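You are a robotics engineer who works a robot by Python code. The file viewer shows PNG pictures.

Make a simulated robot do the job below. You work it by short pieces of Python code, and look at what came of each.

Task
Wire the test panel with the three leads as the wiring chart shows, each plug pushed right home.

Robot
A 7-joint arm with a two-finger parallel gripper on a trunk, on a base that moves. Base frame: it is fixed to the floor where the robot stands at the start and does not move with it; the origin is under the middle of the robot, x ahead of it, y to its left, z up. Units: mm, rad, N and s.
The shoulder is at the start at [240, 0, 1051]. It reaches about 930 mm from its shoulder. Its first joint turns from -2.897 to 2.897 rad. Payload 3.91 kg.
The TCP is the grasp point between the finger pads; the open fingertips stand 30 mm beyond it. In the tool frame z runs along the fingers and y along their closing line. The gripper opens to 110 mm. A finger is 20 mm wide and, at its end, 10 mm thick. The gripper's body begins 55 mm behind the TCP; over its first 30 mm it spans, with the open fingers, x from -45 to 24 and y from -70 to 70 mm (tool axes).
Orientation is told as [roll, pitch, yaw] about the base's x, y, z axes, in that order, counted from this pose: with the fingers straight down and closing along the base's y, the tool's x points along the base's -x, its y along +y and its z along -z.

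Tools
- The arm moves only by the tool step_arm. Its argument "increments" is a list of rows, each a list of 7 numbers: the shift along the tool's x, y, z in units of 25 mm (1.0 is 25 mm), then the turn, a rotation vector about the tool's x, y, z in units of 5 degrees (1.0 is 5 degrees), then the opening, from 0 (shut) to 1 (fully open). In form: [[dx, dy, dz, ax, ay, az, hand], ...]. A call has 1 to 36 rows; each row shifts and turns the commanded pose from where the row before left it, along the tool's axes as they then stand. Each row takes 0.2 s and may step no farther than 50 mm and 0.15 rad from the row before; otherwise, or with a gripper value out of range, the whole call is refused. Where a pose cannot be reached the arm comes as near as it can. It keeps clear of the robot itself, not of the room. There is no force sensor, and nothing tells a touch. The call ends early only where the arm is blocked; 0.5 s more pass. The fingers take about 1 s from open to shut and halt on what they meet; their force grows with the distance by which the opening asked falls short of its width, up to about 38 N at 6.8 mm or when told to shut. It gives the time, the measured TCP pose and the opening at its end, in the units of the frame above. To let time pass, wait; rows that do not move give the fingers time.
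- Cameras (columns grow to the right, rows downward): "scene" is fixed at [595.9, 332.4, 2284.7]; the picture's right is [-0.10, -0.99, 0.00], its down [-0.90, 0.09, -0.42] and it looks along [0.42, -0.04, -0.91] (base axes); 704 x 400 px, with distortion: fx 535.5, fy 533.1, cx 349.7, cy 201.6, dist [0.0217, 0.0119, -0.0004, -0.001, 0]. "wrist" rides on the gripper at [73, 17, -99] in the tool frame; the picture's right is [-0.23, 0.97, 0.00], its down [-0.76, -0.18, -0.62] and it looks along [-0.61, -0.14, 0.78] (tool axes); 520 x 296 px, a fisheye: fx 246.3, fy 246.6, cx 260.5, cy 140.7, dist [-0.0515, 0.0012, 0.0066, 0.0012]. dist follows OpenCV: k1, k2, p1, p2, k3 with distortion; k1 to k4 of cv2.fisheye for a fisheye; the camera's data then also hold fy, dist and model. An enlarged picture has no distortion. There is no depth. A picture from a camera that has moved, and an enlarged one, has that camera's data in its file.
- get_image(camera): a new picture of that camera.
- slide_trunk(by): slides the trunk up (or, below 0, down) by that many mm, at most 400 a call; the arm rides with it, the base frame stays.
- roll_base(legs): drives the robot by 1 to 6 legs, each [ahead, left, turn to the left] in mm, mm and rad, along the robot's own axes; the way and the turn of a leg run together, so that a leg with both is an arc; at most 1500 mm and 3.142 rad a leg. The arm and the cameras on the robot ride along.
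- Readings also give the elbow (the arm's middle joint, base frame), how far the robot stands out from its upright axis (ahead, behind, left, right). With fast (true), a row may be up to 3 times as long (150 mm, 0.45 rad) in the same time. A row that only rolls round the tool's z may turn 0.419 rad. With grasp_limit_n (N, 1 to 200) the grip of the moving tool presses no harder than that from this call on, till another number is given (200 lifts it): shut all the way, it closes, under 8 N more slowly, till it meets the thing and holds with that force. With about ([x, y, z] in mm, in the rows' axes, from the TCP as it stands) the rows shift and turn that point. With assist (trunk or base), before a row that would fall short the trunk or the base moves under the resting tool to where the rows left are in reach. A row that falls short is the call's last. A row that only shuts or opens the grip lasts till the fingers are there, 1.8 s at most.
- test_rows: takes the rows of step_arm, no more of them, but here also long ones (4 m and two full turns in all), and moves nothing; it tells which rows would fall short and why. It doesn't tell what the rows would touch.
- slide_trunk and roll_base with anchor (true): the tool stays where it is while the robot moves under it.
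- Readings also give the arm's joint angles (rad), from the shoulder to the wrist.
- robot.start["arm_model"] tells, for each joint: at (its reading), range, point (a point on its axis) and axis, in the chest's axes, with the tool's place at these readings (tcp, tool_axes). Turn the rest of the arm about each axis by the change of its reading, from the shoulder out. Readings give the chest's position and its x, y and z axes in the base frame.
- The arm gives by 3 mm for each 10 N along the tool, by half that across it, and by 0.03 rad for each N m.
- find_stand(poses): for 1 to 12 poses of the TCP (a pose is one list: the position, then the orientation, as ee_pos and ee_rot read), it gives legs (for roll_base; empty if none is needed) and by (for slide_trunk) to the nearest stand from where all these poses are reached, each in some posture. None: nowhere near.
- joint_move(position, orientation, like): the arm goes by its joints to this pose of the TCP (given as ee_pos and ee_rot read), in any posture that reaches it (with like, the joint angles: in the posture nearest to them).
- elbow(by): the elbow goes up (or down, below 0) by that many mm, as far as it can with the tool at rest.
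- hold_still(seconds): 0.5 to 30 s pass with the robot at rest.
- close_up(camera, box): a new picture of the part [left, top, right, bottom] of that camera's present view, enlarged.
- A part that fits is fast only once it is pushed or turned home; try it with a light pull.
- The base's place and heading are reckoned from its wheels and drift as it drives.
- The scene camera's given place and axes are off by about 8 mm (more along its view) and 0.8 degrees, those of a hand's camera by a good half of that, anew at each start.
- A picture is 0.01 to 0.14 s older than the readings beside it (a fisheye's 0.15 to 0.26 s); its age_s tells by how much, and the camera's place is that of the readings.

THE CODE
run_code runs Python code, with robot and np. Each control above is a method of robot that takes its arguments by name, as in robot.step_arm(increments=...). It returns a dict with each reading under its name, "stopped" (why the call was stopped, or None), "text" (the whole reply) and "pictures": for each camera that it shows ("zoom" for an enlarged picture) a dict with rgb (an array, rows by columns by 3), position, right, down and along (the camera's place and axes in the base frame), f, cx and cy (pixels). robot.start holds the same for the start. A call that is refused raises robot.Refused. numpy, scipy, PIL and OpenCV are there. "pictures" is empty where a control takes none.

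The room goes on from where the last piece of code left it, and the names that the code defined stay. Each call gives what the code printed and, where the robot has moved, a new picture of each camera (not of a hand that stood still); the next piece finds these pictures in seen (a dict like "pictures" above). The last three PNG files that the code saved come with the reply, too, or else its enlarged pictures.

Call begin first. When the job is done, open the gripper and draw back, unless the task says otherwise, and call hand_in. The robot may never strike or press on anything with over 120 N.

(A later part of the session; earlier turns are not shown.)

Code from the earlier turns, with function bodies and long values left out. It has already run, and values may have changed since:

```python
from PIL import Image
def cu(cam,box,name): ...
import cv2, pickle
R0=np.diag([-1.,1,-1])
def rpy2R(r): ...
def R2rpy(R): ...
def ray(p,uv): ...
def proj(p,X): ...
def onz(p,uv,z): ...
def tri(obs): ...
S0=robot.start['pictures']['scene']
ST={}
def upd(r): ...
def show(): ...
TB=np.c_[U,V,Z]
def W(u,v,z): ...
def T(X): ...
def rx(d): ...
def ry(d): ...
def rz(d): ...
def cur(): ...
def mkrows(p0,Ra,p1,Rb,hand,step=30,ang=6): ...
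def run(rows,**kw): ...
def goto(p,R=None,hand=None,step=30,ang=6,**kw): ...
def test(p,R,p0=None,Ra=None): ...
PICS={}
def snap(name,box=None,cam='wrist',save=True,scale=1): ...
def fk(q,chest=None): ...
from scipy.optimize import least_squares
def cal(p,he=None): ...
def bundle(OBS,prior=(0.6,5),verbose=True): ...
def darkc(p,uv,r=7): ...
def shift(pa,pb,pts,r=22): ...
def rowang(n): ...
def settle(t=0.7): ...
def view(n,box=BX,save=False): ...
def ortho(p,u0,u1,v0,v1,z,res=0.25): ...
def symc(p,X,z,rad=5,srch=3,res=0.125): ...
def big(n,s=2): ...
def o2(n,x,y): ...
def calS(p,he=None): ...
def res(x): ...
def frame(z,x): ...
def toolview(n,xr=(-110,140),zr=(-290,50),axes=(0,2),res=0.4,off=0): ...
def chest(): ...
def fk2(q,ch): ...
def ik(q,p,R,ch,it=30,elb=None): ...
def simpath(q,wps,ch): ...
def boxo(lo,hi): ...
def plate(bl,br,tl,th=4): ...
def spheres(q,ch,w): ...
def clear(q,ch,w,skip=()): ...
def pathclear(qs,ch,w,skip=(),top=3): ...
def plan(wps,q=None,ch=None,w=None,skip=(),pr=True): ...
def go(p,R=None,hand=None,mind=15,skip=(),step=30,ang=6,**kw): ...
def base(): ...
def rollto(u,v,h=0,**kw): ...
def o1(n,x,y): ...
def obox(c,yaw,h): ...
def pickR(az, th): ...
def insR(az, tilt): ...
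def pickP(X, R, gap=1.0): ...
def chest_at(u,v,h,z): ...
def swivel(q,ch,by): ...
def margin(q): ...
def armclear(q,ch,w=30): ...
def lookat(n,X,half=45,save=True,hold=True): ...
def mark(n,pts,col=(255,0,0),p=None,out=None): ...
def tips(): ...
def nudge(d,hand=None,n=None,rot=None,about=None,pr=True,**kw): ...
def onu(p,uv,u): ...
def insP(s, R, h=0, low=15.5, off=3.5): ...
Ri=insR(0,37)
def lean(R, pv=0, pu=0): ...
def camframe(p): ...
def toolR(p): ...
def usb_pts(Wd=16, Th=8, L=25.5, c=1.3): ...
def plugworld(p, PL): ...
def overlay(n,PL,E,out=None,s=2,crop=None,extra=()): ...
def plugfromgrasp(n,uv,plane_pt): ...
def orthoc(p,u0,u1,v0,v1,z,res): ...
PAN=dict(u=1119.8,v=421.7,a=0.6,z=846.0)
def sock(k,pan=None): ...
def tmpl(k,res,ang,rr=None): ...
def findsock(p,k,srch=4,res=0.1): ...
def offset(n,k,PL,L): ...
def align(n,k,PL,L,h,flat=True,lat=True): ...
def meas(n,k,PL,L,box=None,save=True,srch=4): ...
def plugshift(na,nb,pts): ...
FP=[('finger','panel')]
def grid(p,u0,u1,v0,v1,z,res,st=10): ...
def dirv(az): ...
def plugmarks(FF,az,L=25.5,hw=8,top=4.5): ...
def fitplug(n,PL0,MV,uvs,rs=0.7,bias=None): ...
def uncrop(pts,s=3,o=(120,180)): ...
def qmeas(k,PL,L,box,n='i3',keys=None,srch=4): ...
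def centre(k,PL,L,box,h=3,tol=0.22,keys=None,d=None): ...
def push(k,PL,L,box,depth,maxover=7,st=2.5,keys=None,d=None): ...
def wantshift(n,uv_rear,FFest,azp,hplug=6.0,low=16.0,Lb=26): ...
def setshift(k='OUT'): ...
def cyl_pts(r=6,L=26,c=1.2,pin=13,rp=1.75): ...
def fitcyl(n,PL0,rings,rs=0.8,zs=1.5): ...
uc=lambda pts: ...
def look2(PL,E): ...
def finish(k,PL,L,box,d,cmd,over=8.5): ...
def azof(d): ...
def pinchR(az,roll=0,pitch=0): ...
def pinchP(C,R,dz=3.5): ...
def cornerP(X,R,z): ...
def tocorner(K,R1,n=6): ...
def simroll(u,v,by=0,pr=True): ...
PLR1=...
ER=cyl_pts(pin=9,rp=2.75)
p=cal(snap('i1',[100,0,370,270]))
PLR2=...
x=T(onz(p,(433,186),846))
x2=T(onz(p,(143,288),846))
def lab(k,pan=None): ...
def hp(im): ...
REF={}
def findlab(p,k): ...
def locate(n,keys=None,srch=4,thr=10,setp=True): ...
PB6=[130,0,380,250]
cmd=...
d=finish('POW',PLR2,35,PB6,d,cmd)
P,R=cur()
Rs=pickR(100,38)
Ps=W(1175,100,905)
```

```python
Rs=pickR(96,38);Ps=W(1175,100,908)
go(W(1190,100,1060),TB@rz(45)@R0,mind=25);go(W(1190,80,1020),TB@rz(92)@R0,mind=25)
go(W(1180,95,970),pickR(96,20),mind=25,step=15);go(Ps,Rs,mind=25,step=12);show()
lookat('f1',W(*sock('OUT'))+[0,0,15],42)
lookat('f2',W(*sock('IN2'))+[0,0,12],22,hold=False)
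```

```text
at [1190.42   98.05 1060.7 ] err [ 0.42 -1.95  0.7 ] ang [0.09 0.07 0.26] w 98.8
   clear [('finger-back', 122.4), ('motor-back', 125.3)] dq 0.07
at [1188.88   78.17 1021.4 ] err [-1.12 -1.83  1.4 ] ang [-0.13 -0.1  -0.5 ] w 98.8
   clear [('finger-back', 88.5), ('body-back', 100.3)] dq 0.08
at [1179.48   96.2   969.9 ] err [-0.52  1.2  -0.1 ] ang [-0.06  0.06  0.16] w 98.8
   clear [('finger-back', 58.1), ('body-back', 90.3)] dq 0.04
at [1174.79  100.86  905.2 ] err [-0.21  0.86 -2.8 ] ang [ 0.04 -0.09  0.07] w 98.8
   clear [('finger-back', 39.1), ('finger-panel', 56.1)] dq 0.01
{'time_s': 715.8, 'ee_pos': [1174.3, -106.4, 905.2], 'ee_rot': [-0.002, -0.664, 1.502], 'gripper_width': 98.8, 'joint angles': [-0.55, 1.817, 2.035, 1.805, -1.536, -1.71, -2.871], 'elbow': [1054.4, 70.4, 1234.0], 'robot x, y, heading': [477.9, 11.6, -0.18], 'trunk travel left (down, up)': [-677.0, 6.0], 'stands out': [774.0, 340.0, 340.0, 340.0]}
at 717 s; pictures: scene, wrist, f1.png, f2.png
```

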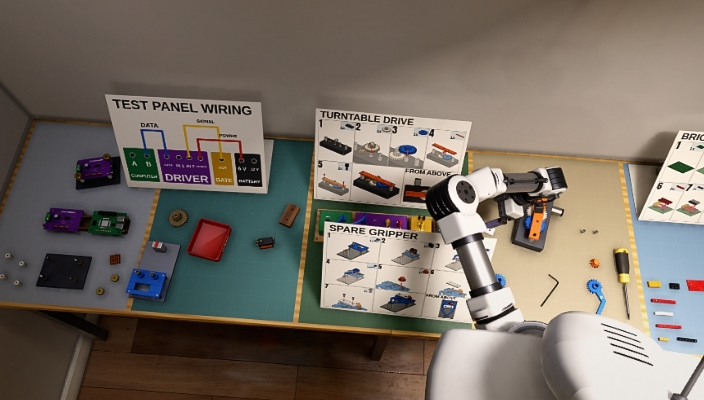

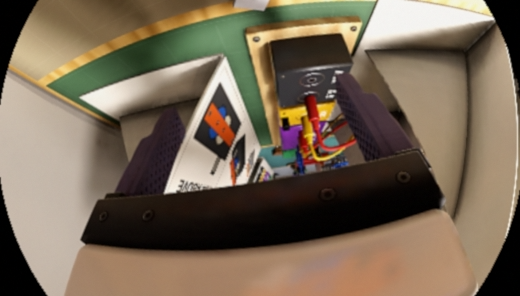

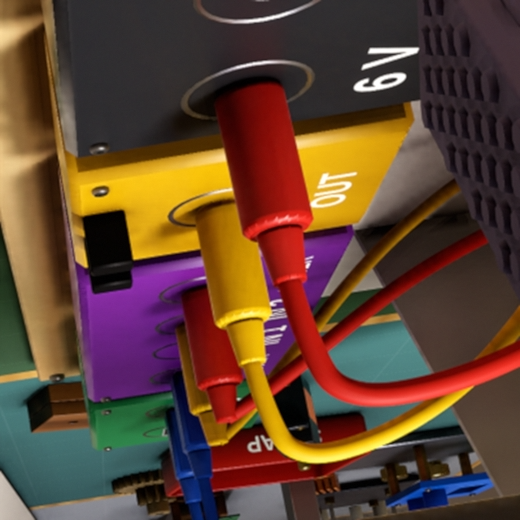

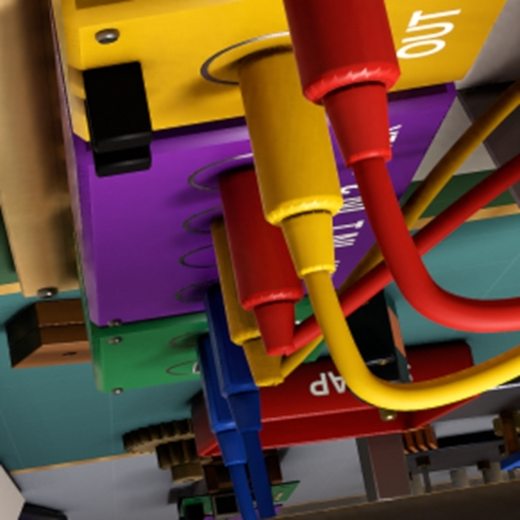

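```python
go(W(1180,95,975),pickR(96,20),mind=25,step=15);go(W(1190,80,1040),TB@rz(90)@R0,mind=25);go(W(1170,150,1120),TB@rz(30)@R0,mind=25,hand=1.0)
go(W(1110,340,1135),TB@ry(12)@R0,mind=25);lookat('f3',W(*sock('IN2')),110)
go(W(1050,250,1200),TB@R0,mind=25)
rollto(60,95);settle(2);show()
p=snap('f4',None,cam='scene',save=False)
a=S0['rgb'].astype(int);b=p['rgb'].astype(int)
df=cv2.GaussianBlur(np.abs(a-b).max(2).astype(np.float32),(0,0),.8)
Image.fromarray(np.vstack([p['rgb'],np.repeat(np.clip(df*3,0,255).astype(np.uint8)[...,None],3,2)])).save('a.png')
p=calS(snap('f5',[300,190,520,340],cam='scene'))
```

```text
at [1181.9    92.88  976.8 ] err [ 1.9  -2.12  1.8 ] ang [-0.03 -0.32 -0.26] w 98.8
   clear [('finger-back', 37.8), ('finger-panel', 54.7)] dq 0.02
at [1189.73   81.37 1040.9 ] err [-0.27  1.37  0.9 ] ang [ 0.09 -0.13  0.18] w 98.8
   clear [('finger-back', 59.7), ('body-back', 92.8)] dq 0.01
at [1170.49  150.16 1119.  ] err [ 0.49  0.16 -1.  ] ang [-0.29  0.14  0.08] w 110.0
   clear [('finger-back', 91.6), ('finger-front', 107.6)] dq 0.00
at [1109.61  341.15 1132.1 ] err [-0.39  1.15 -2.9 ] ang [-0.   -0.02 -0.17] w 110.0
   clear [('finger-front', 87.3), ('elbow-front', 140.6)] dq 0.14
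at [1048.86  250.42 1203.7 ] err [-1.14  0.42  3.7 ] ang [ 0.41  0.33 -0.12] w 110.0
   clear [('finger-front', 84.1), ('body-front', 149.1)] dq 0.03
base [ 56.64 101.28  -0.02]
{'time_s': 731.0, 'ee_pos': [672.9, 128.1, 1202.5], 'ee_rot': [0.003, 0.006, -0.193], 'gripper_width': 110.0, 'joint angles': [-1.555, 1.962, 1.11, 2.0, -2.129, -1.794, -0.6], 'elbow': [408.8, 355.7, 1312.4], 'robot x, y, heading': [73.1, 89.8, -0.191], 'trunk travel left (down, up)': [-676.0, 7.0], 'stands out': [631.0, 340.0, 403.0, 340.0]}
at 731 s; pictures: scene, wrist, f3.png, a.png, f5.png
```

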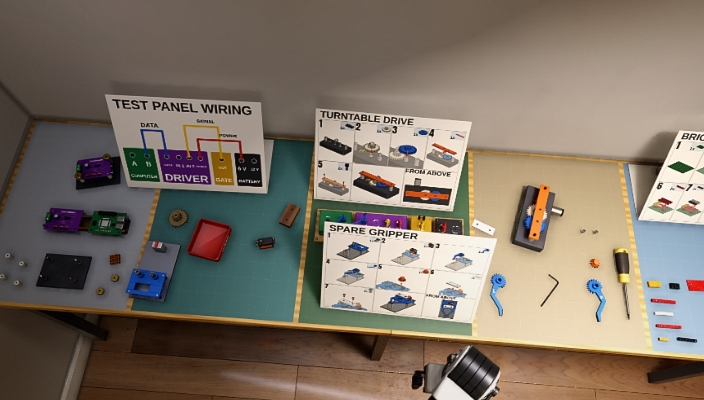

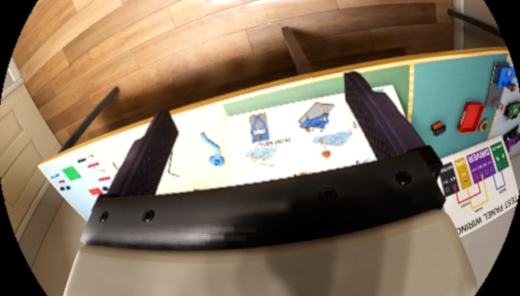

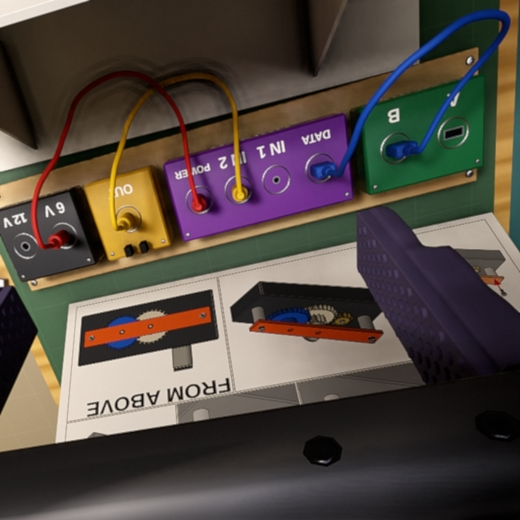

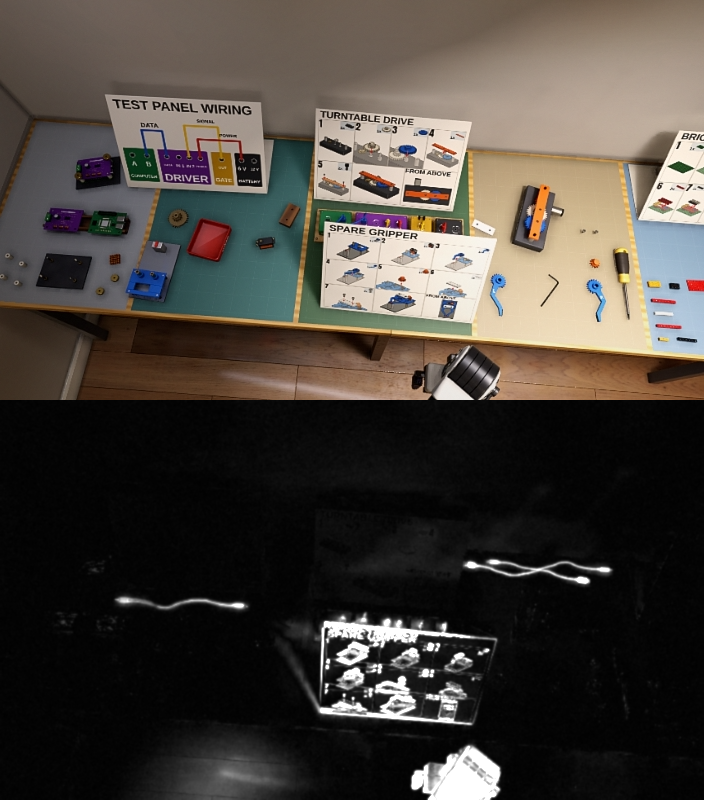

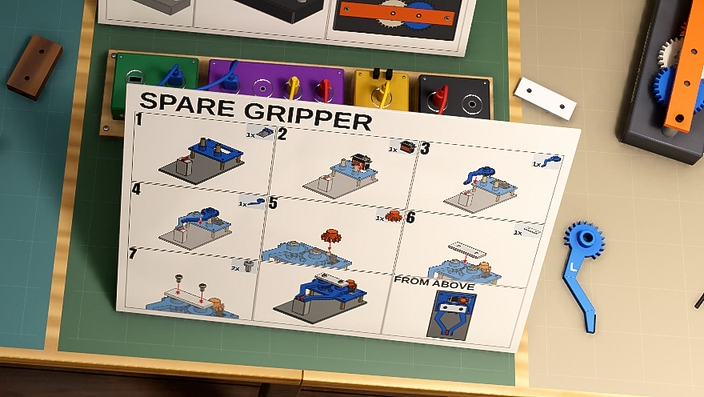

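Request:
hand_in()

```text
Handed in.
```

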